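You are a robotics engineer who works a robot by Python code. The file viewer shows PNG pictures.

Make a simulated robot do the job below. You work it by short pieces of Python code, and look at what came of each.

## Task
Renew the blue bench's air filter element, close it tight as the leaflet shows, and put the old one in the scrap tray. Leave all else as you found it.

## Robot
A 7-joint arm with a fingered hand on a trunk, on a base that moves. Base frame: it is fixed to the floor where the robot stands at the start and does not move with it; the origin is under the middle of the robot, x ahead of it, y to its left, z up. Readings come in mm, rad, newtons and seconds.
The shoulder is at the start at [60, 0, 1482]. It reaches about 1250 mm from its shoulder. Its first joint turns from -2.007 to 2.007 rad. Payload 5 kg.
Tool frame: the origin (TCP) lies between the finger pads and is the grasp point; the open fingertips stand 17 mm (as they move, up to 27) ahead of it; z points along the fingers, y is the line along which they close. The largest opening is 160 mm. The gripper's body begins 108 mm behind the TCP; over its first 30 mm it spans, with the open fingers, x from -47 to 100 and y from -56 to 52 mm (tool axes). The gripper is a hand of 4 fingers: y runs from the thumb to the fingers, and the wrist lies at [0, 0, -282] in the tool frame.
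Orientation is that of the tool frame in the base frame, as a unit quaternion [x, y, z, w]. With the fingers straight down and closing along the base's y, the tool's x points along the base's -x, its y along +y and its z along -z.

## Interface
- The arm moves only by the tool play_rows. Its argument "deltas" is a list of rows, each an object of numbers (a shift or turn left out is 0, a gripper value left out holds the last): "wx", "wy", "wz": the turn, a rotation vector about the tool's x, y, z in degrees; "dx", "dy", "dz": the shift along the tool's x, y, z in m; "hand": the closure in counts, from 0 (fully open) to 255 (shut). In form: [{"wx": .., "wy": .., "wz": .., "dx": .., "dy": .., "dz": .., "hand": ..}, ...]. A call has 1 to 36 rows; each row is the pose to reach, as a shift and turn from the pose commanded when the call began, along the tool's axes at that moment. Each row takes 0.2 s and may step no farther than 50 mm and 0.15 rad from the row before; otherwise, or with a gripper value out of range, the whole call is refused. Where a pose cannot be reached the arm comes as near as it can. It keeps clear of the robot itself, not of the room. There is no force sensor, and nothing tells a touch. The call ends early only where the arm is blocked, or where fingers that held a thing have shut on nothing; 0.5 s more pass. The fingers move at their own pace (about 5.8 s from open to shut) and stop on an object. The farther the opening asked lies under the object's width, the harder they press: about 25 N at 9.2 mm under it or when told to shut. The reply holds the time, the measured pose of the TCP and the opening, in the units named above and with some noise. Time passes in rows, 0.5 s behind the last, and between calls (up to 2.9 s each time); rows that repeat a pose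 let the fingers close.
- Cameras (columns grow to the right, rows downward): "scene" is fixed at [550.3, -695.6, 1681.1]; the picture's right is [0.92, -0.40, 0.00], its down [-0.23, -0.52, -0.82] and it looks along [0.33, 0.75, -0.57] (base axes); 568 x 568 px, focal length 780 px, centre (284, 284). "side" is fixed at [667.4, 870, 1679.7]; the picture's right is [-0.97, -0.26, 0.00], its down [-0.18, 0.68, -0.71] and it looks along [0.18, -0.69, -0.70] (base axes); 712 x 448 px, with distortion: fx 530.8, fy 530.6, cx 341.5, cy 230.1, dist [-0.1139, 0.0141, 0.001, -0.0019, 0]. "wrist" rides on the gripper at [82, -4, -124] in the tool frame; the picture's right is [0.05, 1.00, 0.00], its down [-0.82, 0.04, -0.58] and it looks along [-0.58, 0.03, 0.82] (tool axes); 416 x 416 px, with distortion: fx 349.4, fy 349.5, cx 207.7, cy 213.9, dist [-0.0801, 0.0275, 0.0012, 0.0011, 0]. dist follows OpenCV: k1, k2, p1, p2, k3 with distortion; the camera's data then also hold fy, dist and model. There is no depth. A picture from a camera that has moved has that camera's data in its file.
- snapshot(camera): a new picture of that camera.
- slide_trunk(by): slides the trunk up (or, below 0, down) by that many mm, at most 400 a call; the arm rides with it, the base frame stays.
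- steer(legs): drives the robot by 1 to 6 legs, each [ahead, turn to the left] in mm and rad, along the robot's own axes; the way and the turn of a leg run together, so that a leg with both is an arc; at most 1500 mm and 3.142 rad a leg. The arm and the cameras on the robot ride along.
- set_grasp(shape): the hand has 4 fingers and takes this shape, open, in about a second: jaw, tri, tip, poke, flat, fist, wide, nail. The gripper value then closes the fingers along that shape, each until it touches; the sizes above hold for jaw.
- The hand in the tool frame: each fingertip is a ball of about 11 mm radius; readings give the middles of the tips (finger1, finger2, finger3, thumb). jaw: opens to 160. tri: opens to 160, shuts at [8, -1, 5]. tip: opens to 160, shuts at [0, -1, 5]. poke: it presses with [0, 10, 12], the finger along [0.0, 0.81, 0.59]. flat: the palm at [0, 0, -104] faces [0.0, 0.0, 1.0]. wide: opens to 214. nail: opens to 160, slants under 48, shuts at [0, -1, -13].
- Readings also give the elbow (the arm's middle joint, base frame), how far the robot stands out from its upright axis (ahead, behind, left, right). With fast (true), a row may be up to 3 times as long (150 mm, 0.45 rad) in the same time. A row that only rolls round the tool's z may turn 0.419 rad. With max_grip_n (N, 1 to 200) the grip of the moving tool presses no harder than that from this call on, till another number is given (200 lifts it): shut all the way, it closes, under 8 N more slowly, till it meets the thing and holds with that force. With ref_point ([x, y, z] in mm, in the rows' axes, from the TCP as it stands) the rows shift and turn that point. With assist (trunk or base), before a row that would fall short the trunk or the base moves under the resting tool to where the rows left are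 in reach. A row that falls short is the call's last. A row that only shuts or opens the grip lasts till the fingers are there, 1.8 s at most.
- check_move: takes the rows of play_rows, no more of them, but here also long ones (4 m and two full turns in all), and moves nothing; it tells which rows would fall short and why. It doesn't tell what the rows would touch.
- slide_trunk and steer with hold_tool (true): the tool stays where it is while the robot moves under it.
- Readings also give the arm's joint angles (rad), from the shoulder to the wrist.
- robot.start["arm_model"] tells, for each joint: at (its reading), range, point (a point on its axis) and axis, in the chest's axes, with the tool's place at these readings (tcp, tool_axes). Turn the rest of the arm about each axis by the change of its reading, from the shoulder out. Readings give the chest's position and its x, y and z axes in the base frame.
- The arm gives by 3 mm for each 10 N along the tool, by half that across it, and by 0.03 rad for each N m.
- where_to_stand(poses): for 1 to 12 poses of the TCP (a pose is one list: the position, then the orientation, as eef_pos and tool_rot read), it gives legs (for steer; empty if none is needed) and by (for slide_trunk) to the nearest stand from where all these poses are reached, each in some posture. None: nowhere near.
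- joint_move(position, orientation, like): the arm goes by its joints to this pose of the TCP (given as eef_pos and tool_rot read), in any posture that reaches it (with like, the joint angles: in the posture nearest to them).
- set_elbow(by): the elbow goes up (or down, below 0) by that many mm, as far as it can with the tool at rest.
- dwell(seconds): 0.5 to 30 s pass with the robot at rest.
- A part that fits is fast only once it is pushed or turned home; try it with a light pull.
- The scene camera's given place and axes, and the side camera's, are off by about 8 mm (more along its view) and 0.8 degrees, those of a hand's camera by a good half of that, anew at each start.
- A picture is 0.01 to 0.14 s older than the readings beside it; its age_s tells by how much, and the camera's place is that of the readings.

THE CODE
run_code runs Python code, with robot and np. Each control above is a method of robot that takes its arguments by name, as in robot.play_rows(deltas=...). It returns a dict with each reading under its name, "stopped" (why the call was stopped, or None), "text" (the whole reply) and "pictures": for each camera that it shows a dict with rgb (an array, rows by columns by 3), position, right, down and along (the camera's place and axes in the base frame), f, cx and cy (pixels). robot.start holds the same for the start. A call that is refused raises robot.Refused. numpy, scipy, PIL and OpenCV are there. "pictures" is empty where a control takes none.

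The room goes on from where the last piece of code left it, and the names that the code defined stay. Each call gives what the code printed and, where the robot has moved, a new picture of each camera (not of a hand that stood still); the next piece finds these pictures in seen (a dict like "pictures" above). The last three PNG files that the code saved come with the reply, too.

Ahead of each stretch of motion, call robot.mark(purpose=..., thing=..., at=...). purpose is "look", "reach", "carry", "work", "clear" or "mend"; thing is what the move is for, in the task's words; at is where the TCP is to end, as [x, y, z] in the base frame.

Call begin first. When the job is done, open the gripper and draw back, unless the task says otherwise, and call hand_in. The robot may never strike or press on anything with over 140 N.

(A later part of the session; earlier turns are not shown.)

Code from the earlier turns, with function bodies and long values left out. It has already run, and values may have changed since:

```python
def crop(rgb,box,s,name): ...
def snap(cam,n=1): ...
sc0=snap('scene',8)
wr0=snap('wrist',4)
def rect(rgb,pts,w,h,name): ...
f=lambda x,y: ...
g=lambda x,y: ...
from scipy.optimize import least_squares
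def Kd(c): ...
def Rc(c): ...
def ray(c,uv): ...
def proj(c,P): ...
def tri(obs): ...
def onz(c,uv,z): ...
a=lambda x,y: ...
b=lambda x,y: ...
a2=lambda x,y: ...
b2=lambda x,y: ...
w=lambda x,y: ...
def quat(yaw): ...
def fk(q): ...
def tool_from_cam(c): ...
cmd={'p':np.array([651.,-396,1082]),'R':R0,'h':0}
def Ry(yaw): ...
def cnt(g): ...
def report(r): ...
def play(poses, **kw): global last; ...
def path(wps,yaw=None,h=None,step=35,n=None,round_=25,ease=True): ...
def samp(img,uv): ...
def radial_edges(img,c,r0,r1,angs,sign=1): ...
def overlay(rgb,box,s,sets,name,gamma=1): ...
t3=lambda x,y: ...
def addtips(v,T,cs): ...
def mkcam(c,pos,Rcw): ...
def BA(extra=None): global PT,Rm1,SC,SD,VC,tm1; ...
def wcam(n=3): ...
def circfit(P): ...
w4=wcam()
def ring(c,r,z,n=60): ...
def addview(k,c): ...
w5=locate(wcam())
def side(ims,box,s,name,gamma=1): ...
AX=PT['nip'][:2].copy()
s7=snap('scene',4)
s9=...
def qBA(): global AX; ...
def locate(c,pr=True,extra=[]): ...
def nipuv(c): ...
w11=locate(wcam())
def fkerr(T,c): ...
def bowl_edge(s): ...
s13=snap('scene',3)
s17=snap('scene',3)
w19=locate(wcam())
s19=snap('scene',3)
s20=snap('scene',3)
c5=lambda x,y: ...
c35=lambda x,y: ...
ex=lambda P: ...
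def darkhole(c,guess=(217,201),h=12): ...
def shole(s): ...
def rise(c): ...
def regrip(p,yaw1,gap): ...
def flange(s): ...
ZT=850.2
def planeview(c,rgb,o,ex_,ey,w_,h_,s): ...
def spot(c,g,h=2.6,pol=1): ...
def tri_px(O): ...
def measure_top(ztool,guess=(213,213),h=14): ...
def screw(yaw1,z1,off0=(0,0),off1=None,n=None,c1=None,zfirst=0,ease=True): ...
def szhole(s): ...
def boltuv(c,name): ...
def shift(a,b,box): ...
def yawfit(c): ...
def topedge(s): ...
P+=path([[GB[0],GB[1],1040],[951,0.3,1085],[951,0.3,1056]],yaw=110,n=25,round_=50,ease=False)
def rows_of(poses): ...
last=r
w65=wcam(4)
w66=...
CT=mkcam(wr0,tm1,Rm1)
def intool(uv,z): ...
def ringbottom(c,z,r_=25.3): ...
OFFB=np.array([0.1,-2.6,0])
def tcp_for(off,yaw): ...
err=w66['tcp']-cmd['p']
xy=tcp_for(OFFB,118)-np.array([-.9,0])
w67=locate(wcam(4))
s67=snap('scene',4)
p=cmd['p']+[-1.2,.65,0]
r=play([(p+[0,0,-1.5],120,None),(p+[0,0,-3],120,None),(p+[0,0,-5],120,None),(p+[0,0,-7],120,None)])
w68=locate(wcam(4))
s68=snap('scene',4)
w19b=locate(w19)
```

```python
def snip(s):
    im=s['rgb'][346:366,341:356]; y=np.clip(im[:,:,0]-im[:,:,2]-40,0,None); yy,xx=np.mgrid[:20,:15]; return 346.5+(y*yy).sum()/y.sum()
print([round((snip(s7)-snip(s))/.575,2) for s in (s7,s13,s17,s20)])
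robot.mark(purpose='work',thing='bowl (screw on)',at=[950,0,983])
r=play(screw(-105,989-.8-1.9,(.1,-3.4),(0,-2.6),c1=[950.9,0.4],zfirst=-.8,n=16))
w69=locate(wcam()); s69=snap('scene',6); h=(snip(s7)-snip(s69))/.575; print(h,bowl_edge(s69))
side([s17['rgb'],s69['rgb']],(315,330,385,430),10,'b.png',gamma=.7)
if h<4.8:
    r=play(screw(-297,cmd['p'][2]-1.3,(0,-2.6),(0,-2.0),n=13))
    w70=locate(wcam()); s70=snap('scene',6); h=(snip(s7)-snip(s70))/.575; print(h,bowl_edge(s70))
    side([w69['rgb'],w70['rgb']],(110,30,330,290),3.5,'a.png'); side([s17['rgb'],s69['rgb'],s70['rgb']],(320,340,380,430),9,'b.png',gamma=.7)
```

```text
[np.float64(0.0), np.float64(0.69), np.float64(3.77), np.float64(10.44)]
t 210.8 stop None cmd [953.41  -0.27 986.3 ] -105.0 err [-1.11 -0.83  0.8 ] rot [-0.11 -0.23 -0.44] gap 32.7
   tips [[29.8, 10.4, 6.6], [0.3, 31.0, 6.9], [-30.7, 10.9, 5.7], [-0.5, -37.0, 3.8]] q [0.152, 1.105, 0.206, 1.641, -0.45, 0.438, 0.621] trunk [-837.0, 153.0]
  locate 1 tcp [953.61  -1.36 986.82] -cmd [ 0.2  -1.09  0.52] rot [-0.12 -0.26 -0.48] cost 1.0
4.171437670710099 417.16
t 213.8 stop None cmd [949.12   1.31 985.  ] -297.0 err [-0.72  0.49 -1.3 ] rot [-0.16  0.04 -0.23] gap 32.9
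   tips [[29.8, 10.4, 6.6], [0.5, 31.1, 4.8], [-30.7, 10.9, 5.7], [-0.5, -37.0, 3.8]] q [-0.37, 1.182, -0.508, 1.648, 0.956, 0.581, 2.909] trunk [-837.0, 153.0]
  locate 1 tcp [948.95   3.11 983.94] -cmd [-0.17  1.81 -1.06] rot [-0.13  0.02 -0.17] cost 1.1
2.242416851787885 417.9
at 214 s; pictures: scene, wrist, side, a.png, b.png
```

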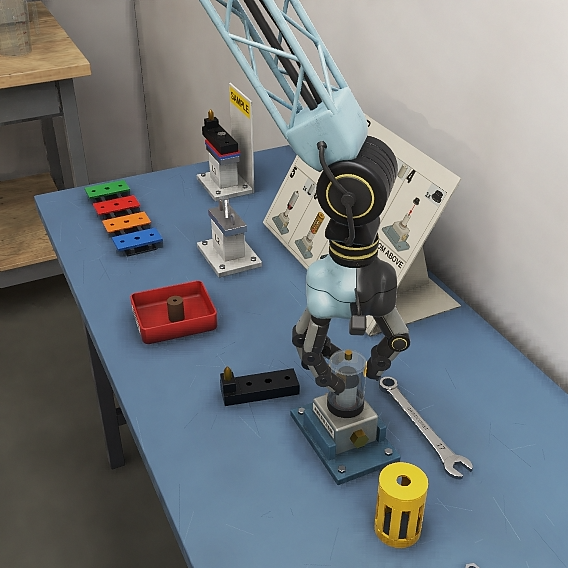

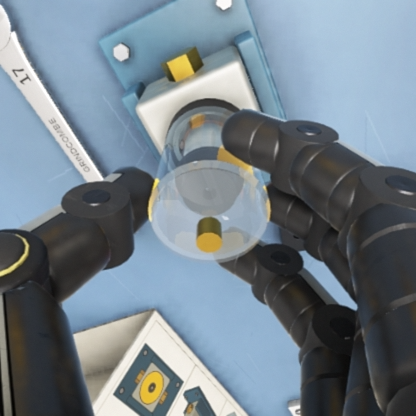

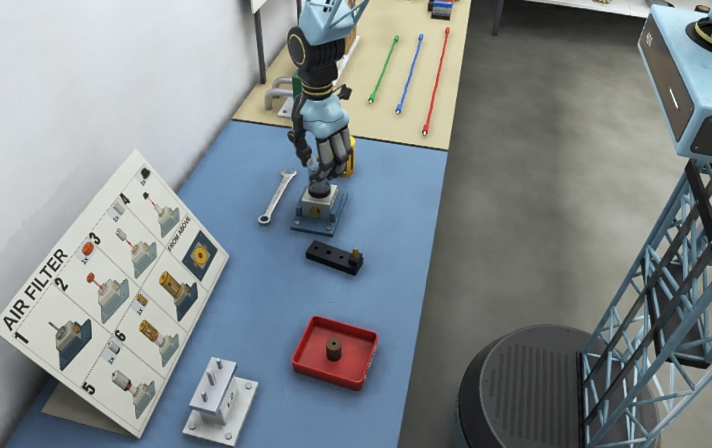

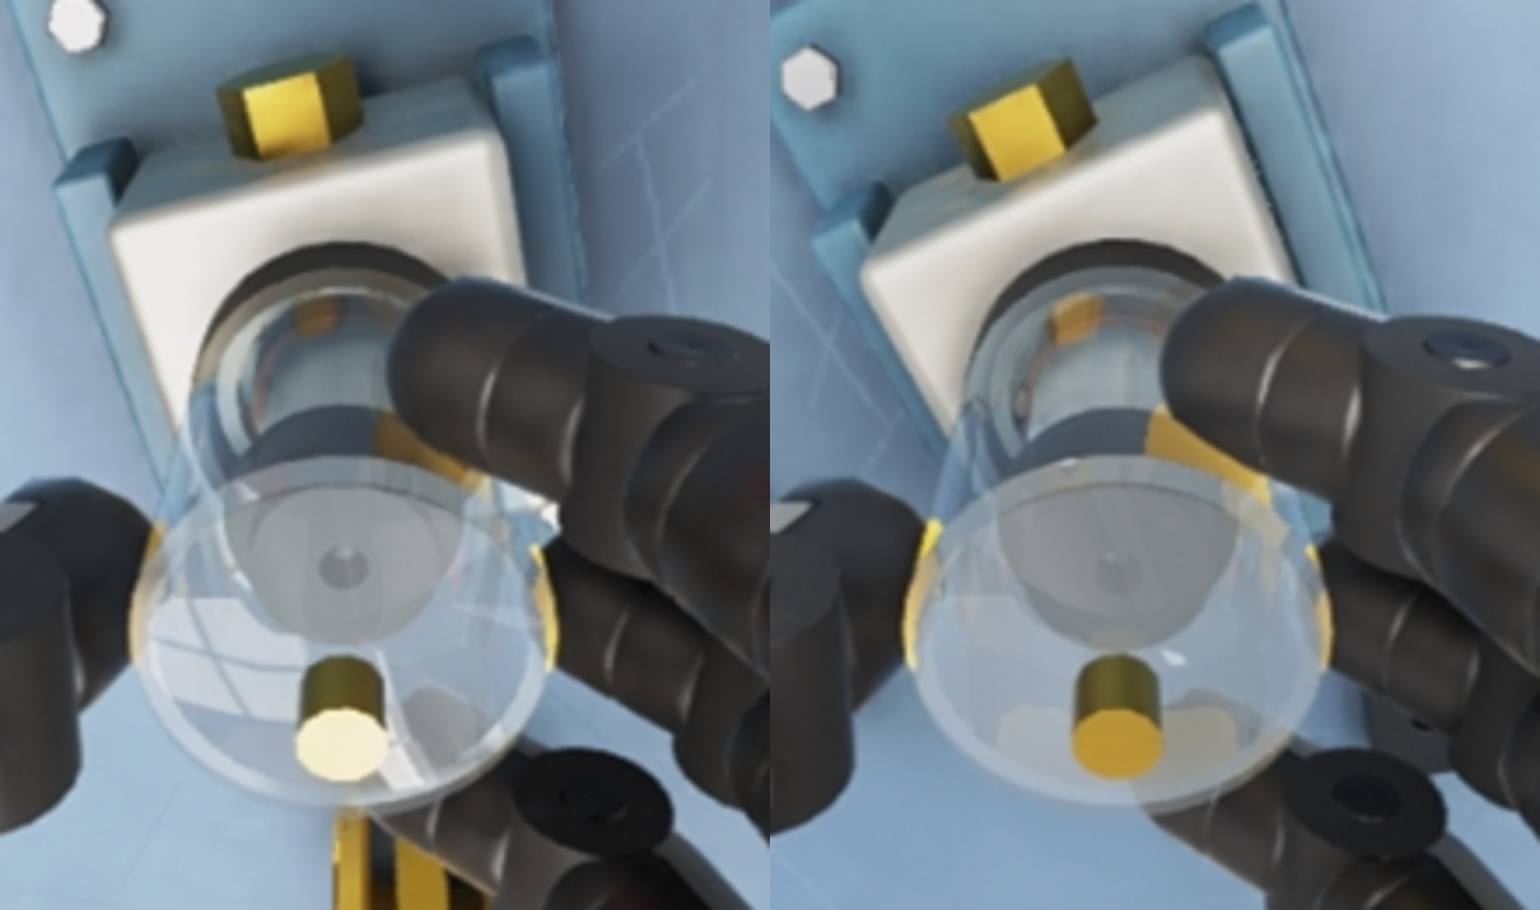

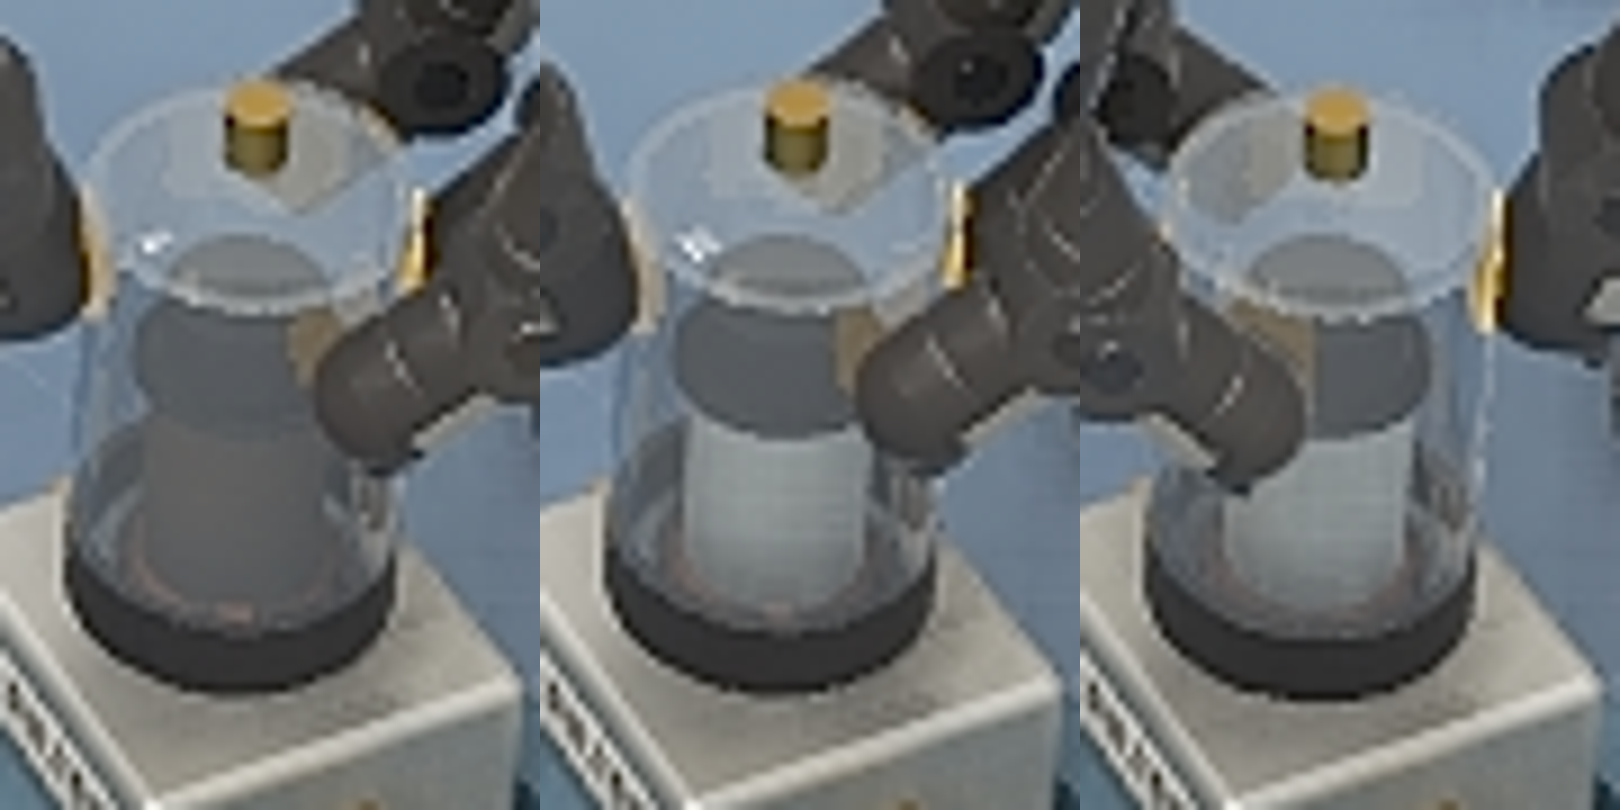

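```python
Bq=np.array([951.1,0.3,986.3])
y0=cmd['yaw']; p0=cmd['p'].copy()
r=play([(p0,y0,cnt(62))]+[(p0+(Bq-p0)*k/18,y0+397*k/18,None) for k in range(1,19)]+[(Bq,100,255)],max_grip_n=25)
w71=locate(wcam()); s71=snap('scene',4); print(bowl_edge(s71))
Pp=screw(-180,Bq[2]-2.4,n=19)
r=play(Pp+[(Bq+[0,0,-2.5],-180-5*k,None) for k in range(1,6)])
w72=locate(wcam()); s72=snap('scene',6); print(bowl_edge(s72),bowl_edge(s9),fkerr(last,cmd))
side([w11['rgb'],w72['rgb']],(110,30,330,290),3.5,'a.png'); side([s9['rgb'],s72['rgb']],(315,330,385,430),10,'b.png',gamma=.7)
```

```text
t 222.2 stop None cmd [951.1   0.3 986.3] 100 err [-1.2  0.5 -2.9] rot [-0.1   0.24  0.07] gap 33.2
   tips [[29.8, 16.1, 6.0], [-0.1, 34.0, 6.5], [-30.1, 13.3, 6.5], [0.5, -34.4, 4.1]] q [0.546, 1.312, 0.782, 1.637, -1.271, 0.796, -2.459] trunk [-837.0, 153.0]
  locate 1 tcp [949.69   0.28 983.41] -cmd [-1.41 -0.02 -2.89] rot [-0.11  0.24  0.07] cost 0.2
417.94
t 227.9 stop None cmd [951.1   0.3 983.8] -205 err [-0.9 -0.1 -1.6] rot [-0.14 -0.09  0.76] gap 32.1
   tips [[30.2, 14.6, 5.5], [-0.1, 34.0, 6.5], [-30.1, 13.3, 6.5], [0.5, -34.4, 4.1]] q [-0.087, 1.103, -0.115, 1.641, 0.253, 0.412, 1.796] trunk [-837.0, 153.0]
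  locate 2 tcp [949.58  -0.47 982.05] -cmd [-1.52 -0.77 -1.75] rot [-0.16 -0.07  0.63] cost 0.7
419.06 419.06 [-0.14  0.01  0.78]
at 228 s; pictures: scene, wrist, side, a.png, b.png
```

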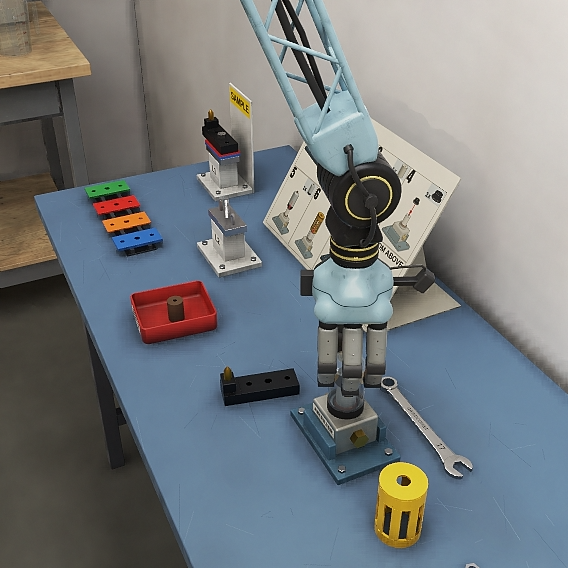

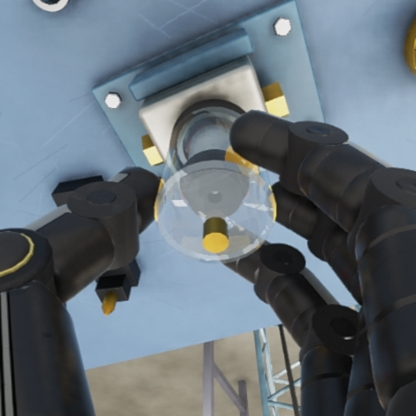

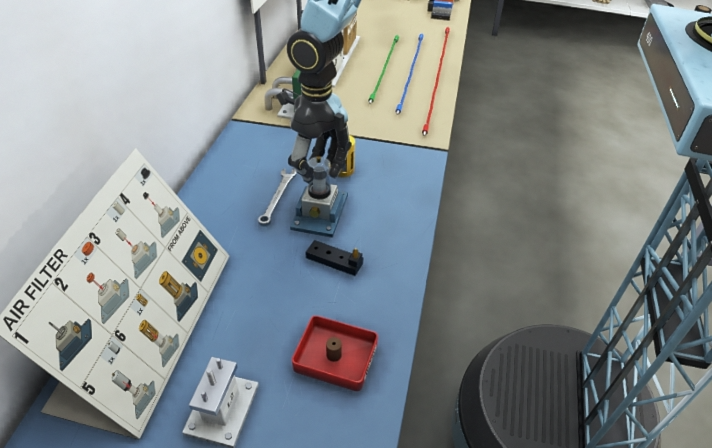

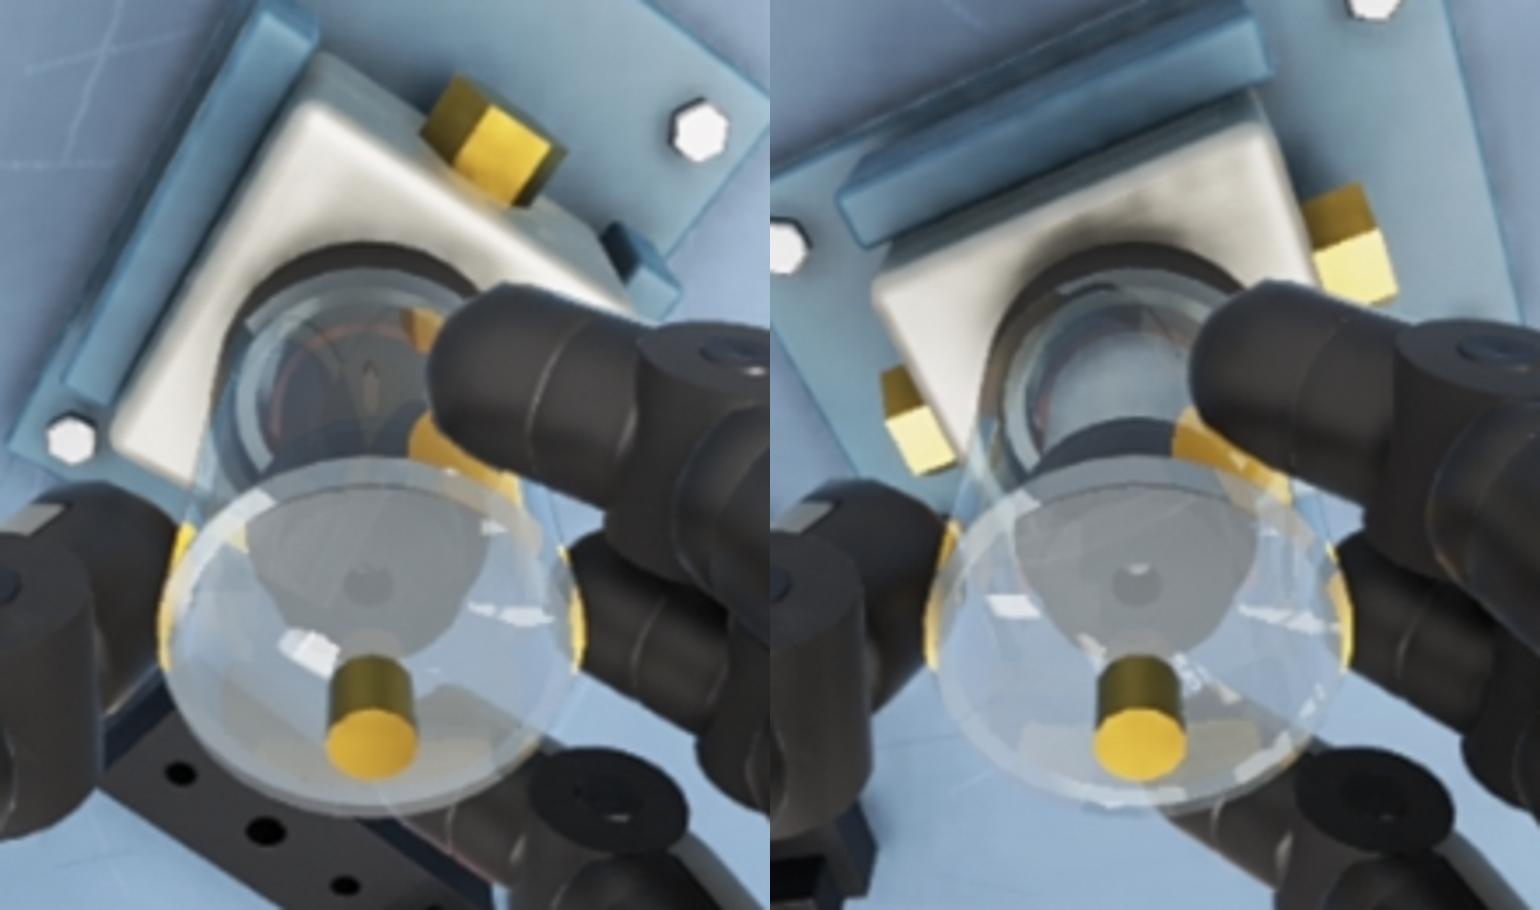

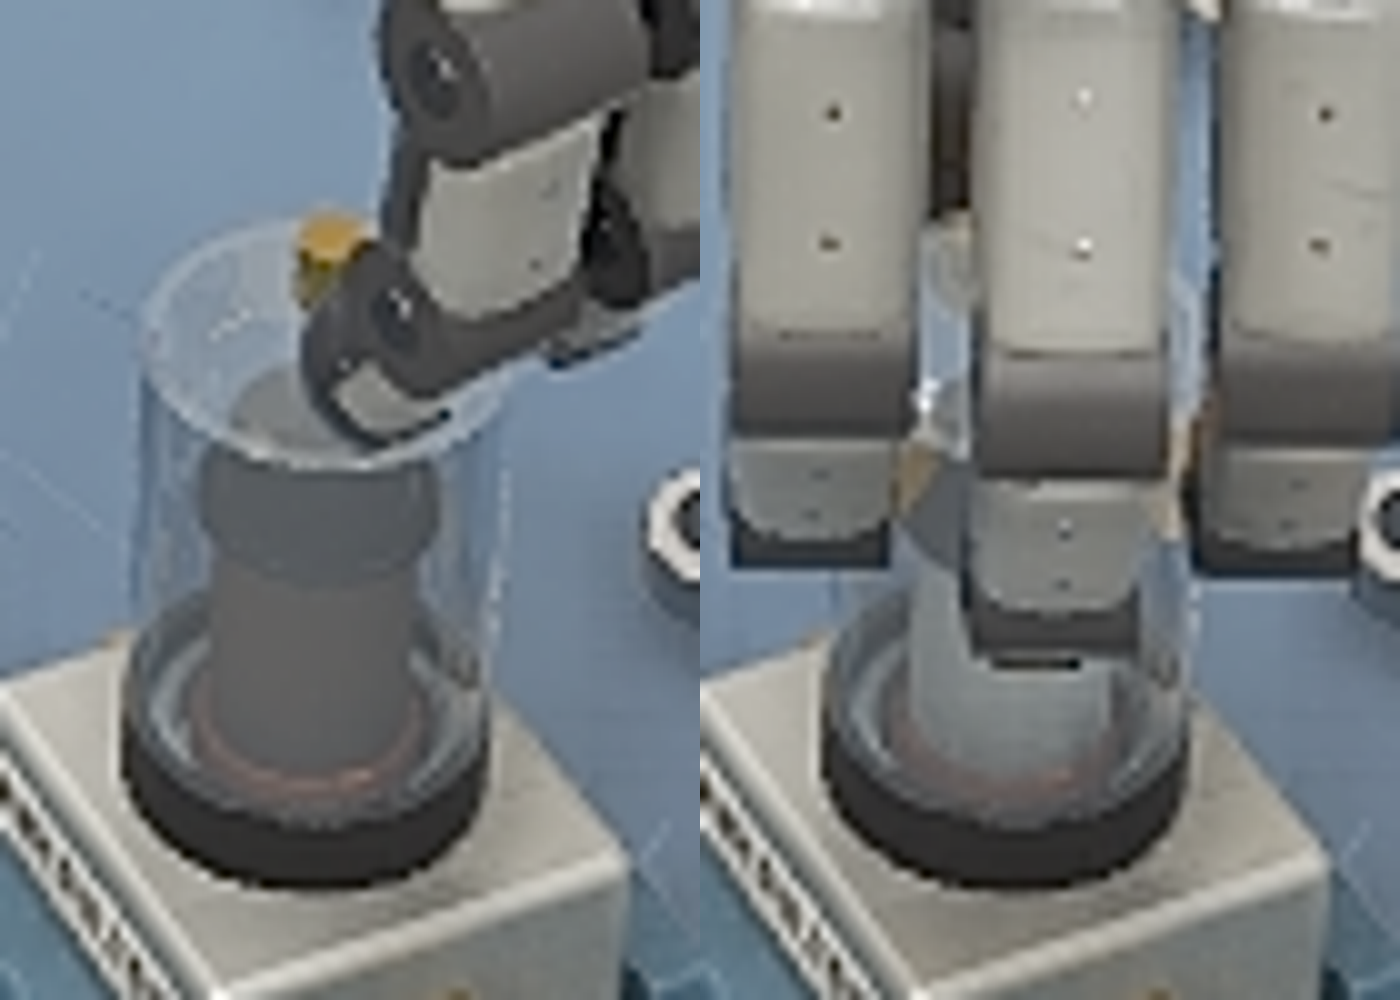

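```python
r=play(screw(-219,cmd['p'][2]-.4,n=4,ease=False))
w73=locate(wcam()); s73=snap('scene',6); print(bowl_edge(s73),bowl_edge(s9),fkerr(last,cmd))
side([w72['rgb'],w73['rgb']],(110,30,330,290),3.5,'a.png'); side([s9['rgb'],s73['rgb']],(315,330,385,430),10,'b.png',gamma=.7)
d73=snap('side',4)
E=radial_edges(s73['rgb'][:,:,2],(403.5,480.5),16,29,np.arange(170,371,8)); print(circfit(np.array([onz(SC,e,ZT+90.3) for e in E])))
E=radial_edges(sc0['rgb'][:,:,2],(348.4,357),11,27,np.arange(170,371,8)); print(circfit(np.array([onz(SC,e,1003.6) for e in E])))
print(tri_px([(SC,(200+1018/5,330+753/5),.3),(SD,(280+440/7,120+146/7),.3)]))
```

```text
t 229.3 stop None cmd [951.1   0.3 983.4] -219.0 err [ 0.4  0.  -1.1] rot [0.04 0.11 1.3 ] gap 31.5
   tips [[29.7, 11.2, 6.0], [-0.1, 34.0, 6.5], [-30.4, 16.4, 8.3], [0.5, -34.4, 4.1]] q [-0.12, 1.108, -0.162, 1.635, 0.353, 0.428, 1.953] trunk [-837.0, 153.0]
  locate 3 tcp [950.21  -0.74 982.28] -cmd [-0.89 -1.04 -1.12] rot [0.04 0.12 1.51] cost 2.6
419.06 419.06 [-0.06  0.05  1.27]
(array([ 939.48, -168.11,   29.81]), np.float64(1.4698203734539017))
(array([949.51,  -1.33,  28.01]), np.float64(0.8575338099252178))
(array([ 941.16, -169.13,  941.34]), array([ 0.07, -0.04,  0.13,  0.08]))
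at 229 s; pictures: scene, wrist, side, a.png, b.png
```

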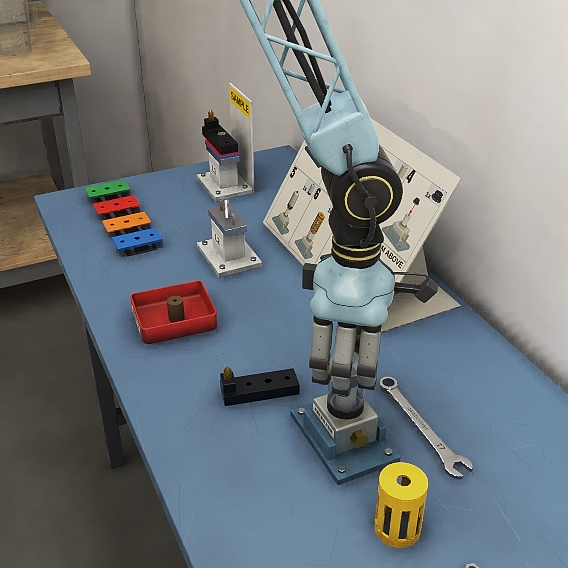

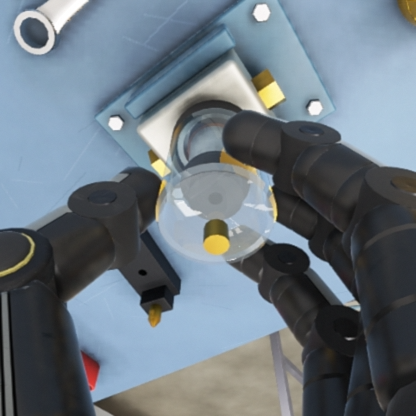

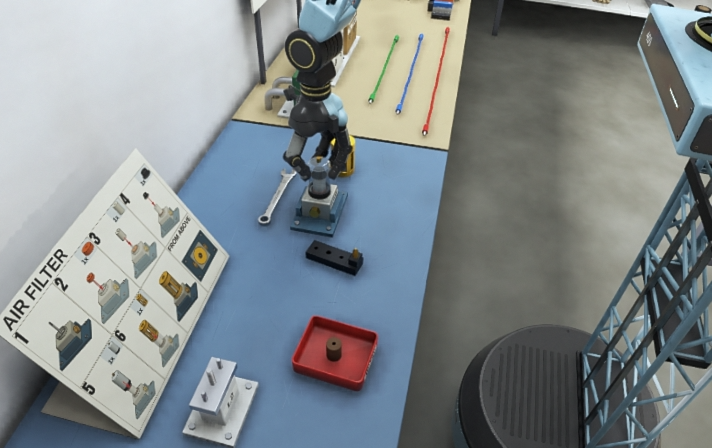

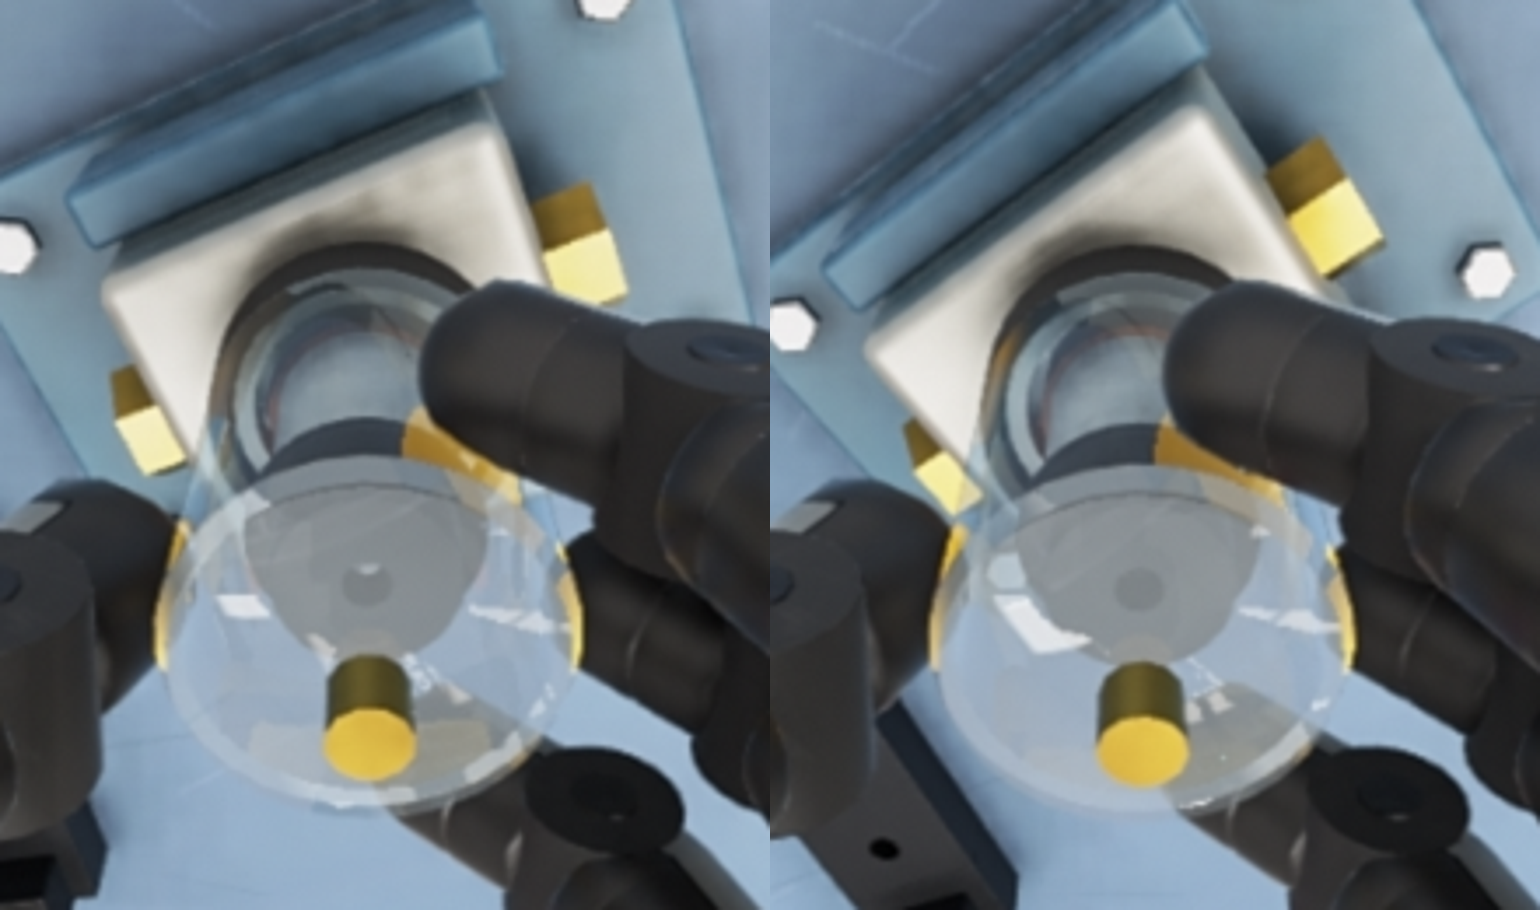

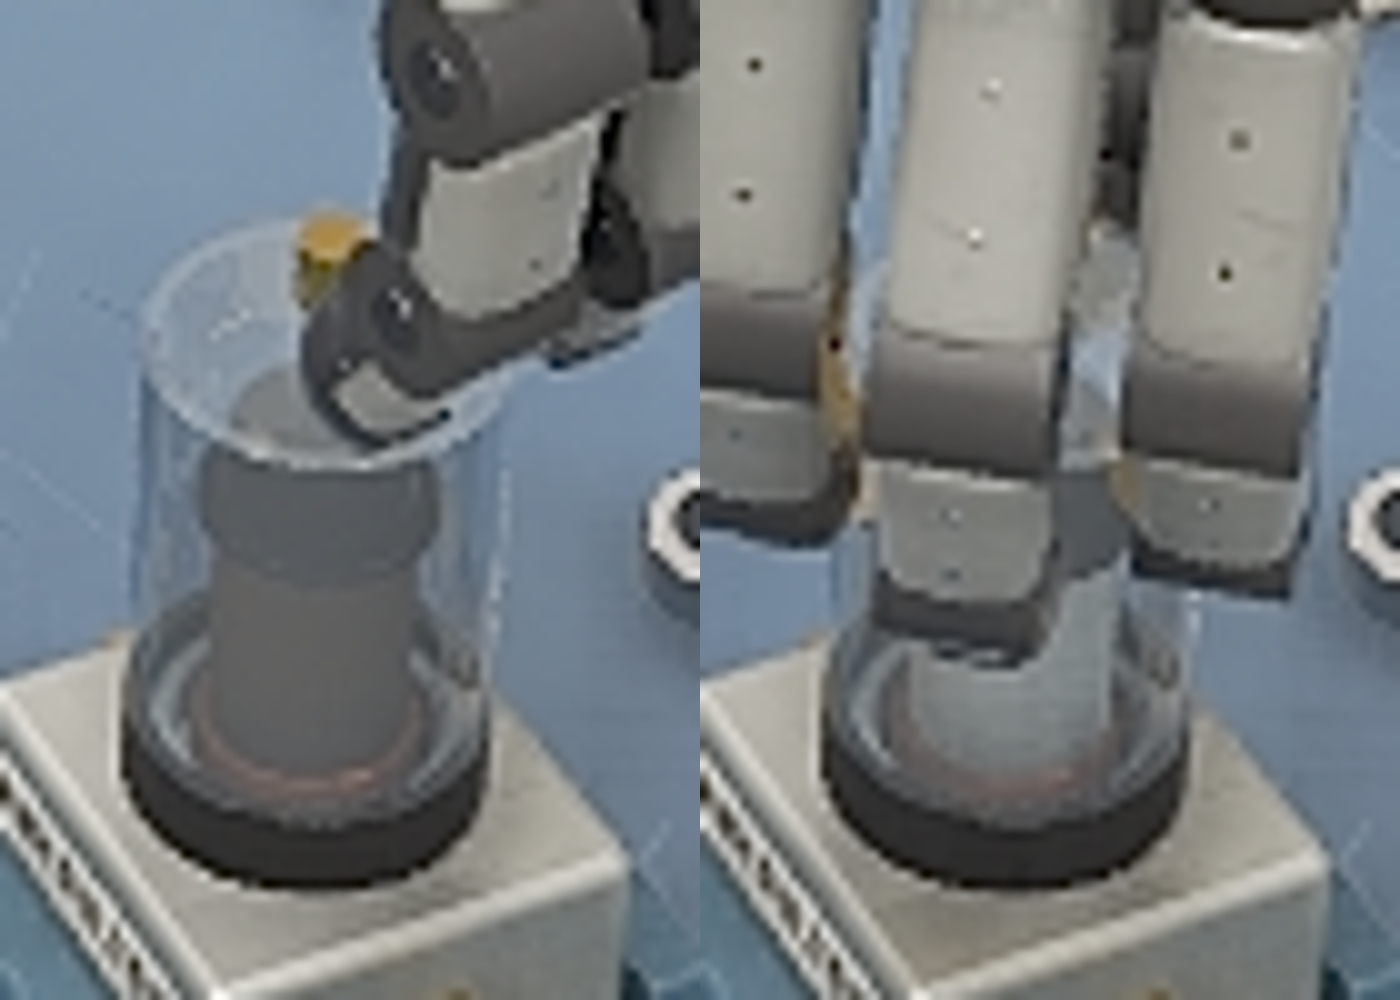

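```python
robot.mark(purpose='clear',thing='bowl',at=list(cmd['p']))
r=play([(cmd['p'],cmd['yaw'],cnt(76))])
GG=np.array([941.3,-169.3,933.5])
robot.mark(purpose='reach',thing='yellow guard',at=list(GG))
P=path([[951.1,0.3,1050],[GG[0],GG[1],1025],GG],yaw=-180,step=24,round_=22)
print(np.array([p for p,_,_ in P]))
r=play(P)
w74=wcam(4); s74=snap('scene',8)
def guardtop(c,z=-7.8):
    E=radial_edges(c['rgb'][:,:,0]-c['rgb'][:,:,2],(217,215),44,76,np.arange(25,160,6),sign=-1); Pq=np.array([intool(e,z) for e in E])
    s=least_squares(lambda x:np.linalg.norm(Pq[:,:2]-x,axis=1)-29.1,[0,0],loss='soft_l1',f_scale=.1); return s.x,np.median(np.abs(s.fun))
print(guardtop(w4),guardtop(w5),guardtop(w74),'bowl height',(snip(s7)-snip(s74))/.575)
side([w4['rgb'],w74['rgb']],(110,30,330,290),3.5,'a.png'); side([s7['rgb'],s74['rgb']],(315,330,385,430),10,'b.png',gamma=.7)
```

```text
t 231.8 stop None cmd [951.1   0.3 983.4] -219.0 err [-1.  -1.1 -1.6] rot [ 0.    0.   -0.05] gap 77.0
   tips [[29.4, 49.1, 6.4], [0.3, 49.1, 6.4], [-30.2, 49.6, 6.5], [0.3, -50.4, 4.2]] q [-0.12, 1.108, -0.166, 1.637, 0.363, 0.426, 1.967] trunk [-837.0, 153.0]
[[ 951.1     0.3   999.28]
 [ 951.1     0.3  1016.43]
 [ 951.04   -0.68 1035.82]
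 [ 950.07  -17.5  1047.11]
 [ 948.63  -42.47 1043.7 ]
 [ 947.06  -69.69 1039.68]
 [ 945.41  -98.18 1035.48]
 [ 943.76 -126.67 1031.28]
 [ 942.2  -153.77 1026.69]
 [ 941.32 -168.93 1008.35]
 [ 941.3  -169.3   986.01]
 [ 941.3  -169.3   966.53]
 [ 941.3  -169.3   949.38]
 [ 941.3  -169.3   933.5 ]]
t 235.1 stop None cmd [ 941.3 -169.3  933.5] -180.0 err [-1.7 -0.2 -1. ] rot [-0.23  0.11 -0.11] gap 77.0
   tips [[29.4, 49.1, 6.4], [0.3, 49.1, 6.4], [-30.2, 49.6, 6.5], [0.3, -50.4, 4.2]] q [0.227, 1.197, -0.026, 1.553, 0.058, 0.393, 1.281] trunk [-837.0, 153.0]
(array([-0.74,  1.07]), np.float64(0.03263433410648986)) (array([-1.61,  1.51]), np.float64(0.10608933492297723)) (array([-0.75, -2.47]), np.float64(0.057087849916065636)) bowl height -0.33895222374963935
at 235 s; pictures: scene, wrist, side, a.png, b.png
```

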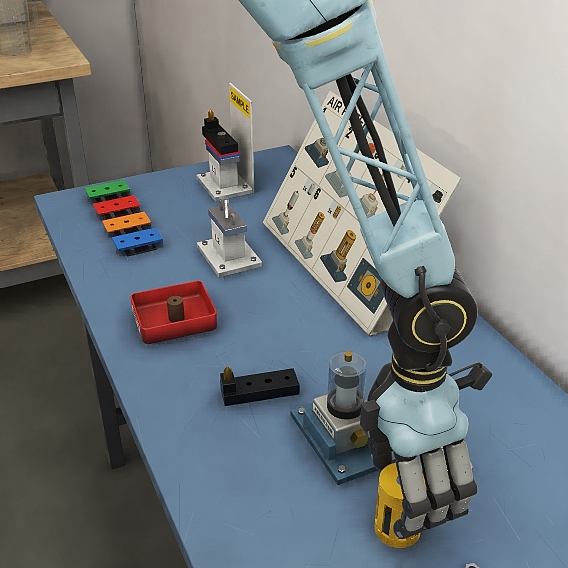

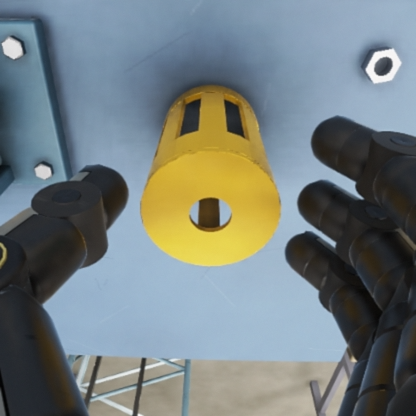

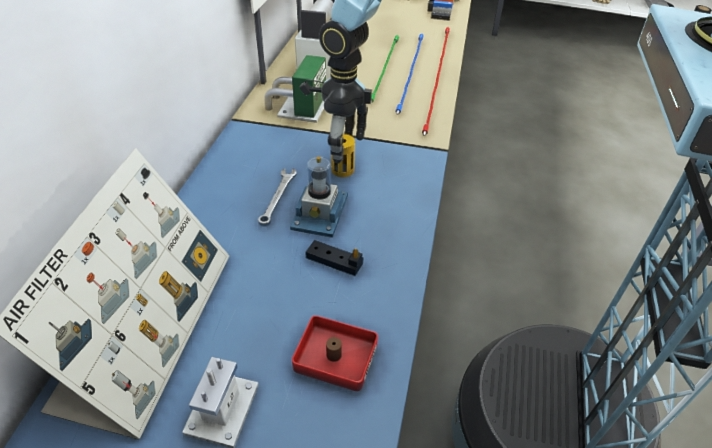

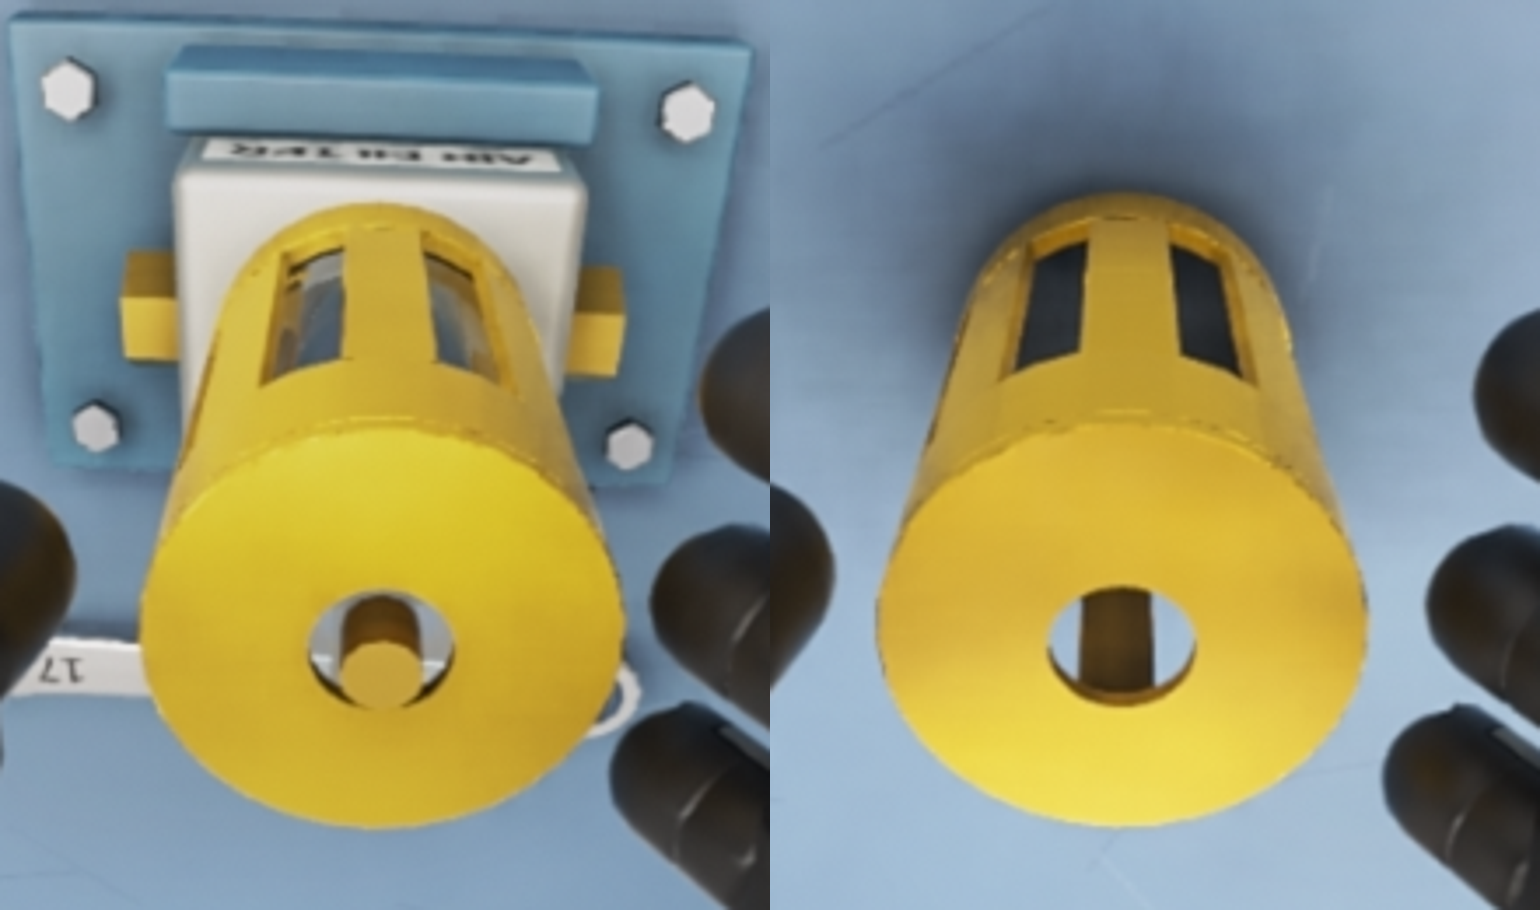

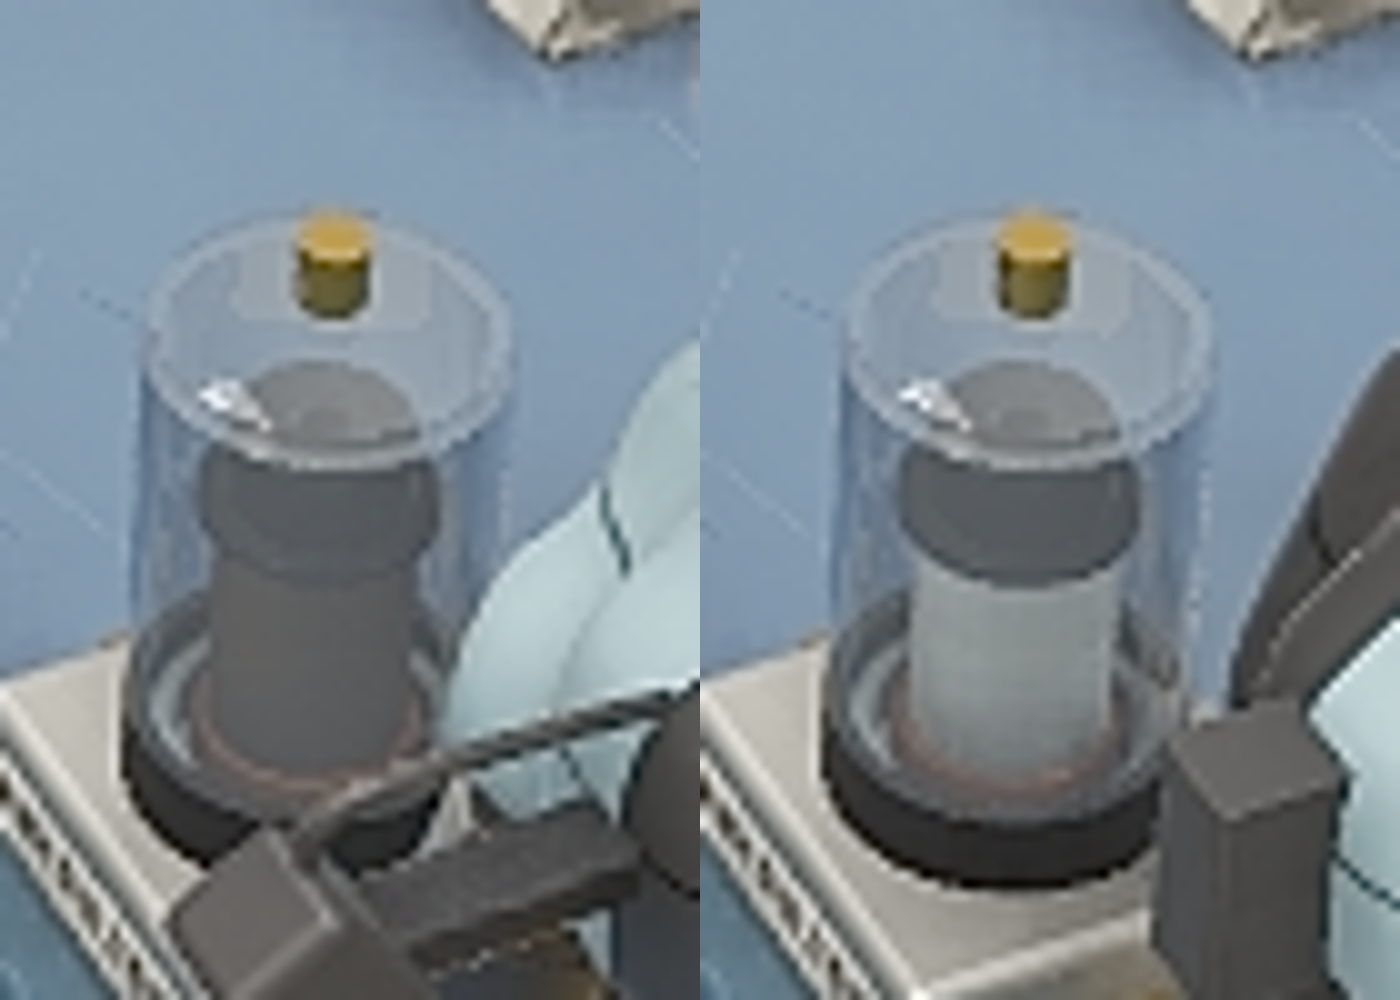

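```python
r=play([(cmd['p'],-180,255)],max_grip_n=18)
w75=wcam(4); gt=guardtop(w75); print(gt)
if 41<r['finger_gap']<49:
    xy=tcp_for(np.array([0,gt[0][1],0]),-180)+[1.0,0.6]
    robot.mark(purpose='carry',thing='yellow guard (over the bowl)',at=[xy[0],xy[1],996])
    P=path([[GG[0],GG[1],1095],[xy[0],xy[1],1122],[xy[0],xy[1],1083]],step=26,round_=40)
    print(np.array([p for p,_,_ in P]))
    r=play([(GG+[0,0,5],-180,None)]+P)
    w76=locate(wcam(4)); s76=snap('scene',6); d76=snap('side',6); print(guardtop(w76))
    side([w75['rgb'],w76['rgb']],(110,30,330,290),3.5,'a.png')
    zb=w76['tcp'][2]-82.4
    overlay(s76['rgb'],(310,290,390,400),9,[proj(SC,ring(AX,29.1,zb))],'b.png'); overlay(d76['rgb'],(285,105,355,195),10,[proj(SD,ring(AX,29.1,zb))],'c.png')
```

```text
t 237.8 stop None cmd [ 941.3 -169.3  933.5] -180 err [-1.6  0.1 -0.9] rot [-0.23 -0.   -0.23] gap 43.5
   tips [[29.9, 21.8, 6.6], [-0.2, 37.3, 6.5], [-29.8, 21.8, 6.0], [0.1, -39.4, 3.8]] q [0.227, 1.197, -0.026, 1.553, 0.058, 0.391, 1.283] trunk [-837.0, 153.0]
(array([-0.94, -1.16]), np.float64(0.1504114313681768))
[[ 941.3  -169.3   951.26]
 [ 941.3  -169.3   970.45]
 [ 941.3  -169.3   992.24]
 [ 941.3  -169.3  1017.25]
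 [ 941.3  -169.3  1045.5 ]
 [ 941.52 -165.6  1075.86]
 [ 942.84 -143.22 1097.59]
 [ 944.7  -111.78 1104.22]
 [ 946.5   -81.39 1109.08]
 [ 948.15  -53.55 1113.54]
 [ 949.6   -28.89 1117.49]
 [ 950.87   -7.56 1117.6 ]
 [ 951.27   -0.77 1100.76]
 [ 951.27   -0.77 1083.  ]]
t 241.3 stop None cmd [ 951.27   -0.77 1083.  ] -180.0 err [-1.67 -2.03  0.  ] rot [-0.23  0.11 -0.23] gap 43.5
   tips [[29.9, 21.8, 6.6], [-0.2, 37.3, 6.5], [-30.5, 20.2, 6.3], [0.1, -39.4, 3.8]] q [-0.037, 0.929, -0.052, 1.71, 0.079, 0.504, 1.51] trunk [-837.0, 153.0]
  locate 3 tcp [ 950.59   -3.01 1082.21] -cmd [-0.68 -2.24 -0.79] rot [-0.24  0.08 -0.15] cost 1.1
(array([-0.92, -1.23]), np.float64(0.11867012968756896))
at 241 s; pictures: scene, wrist, side, a.png, b.png, c.png
```

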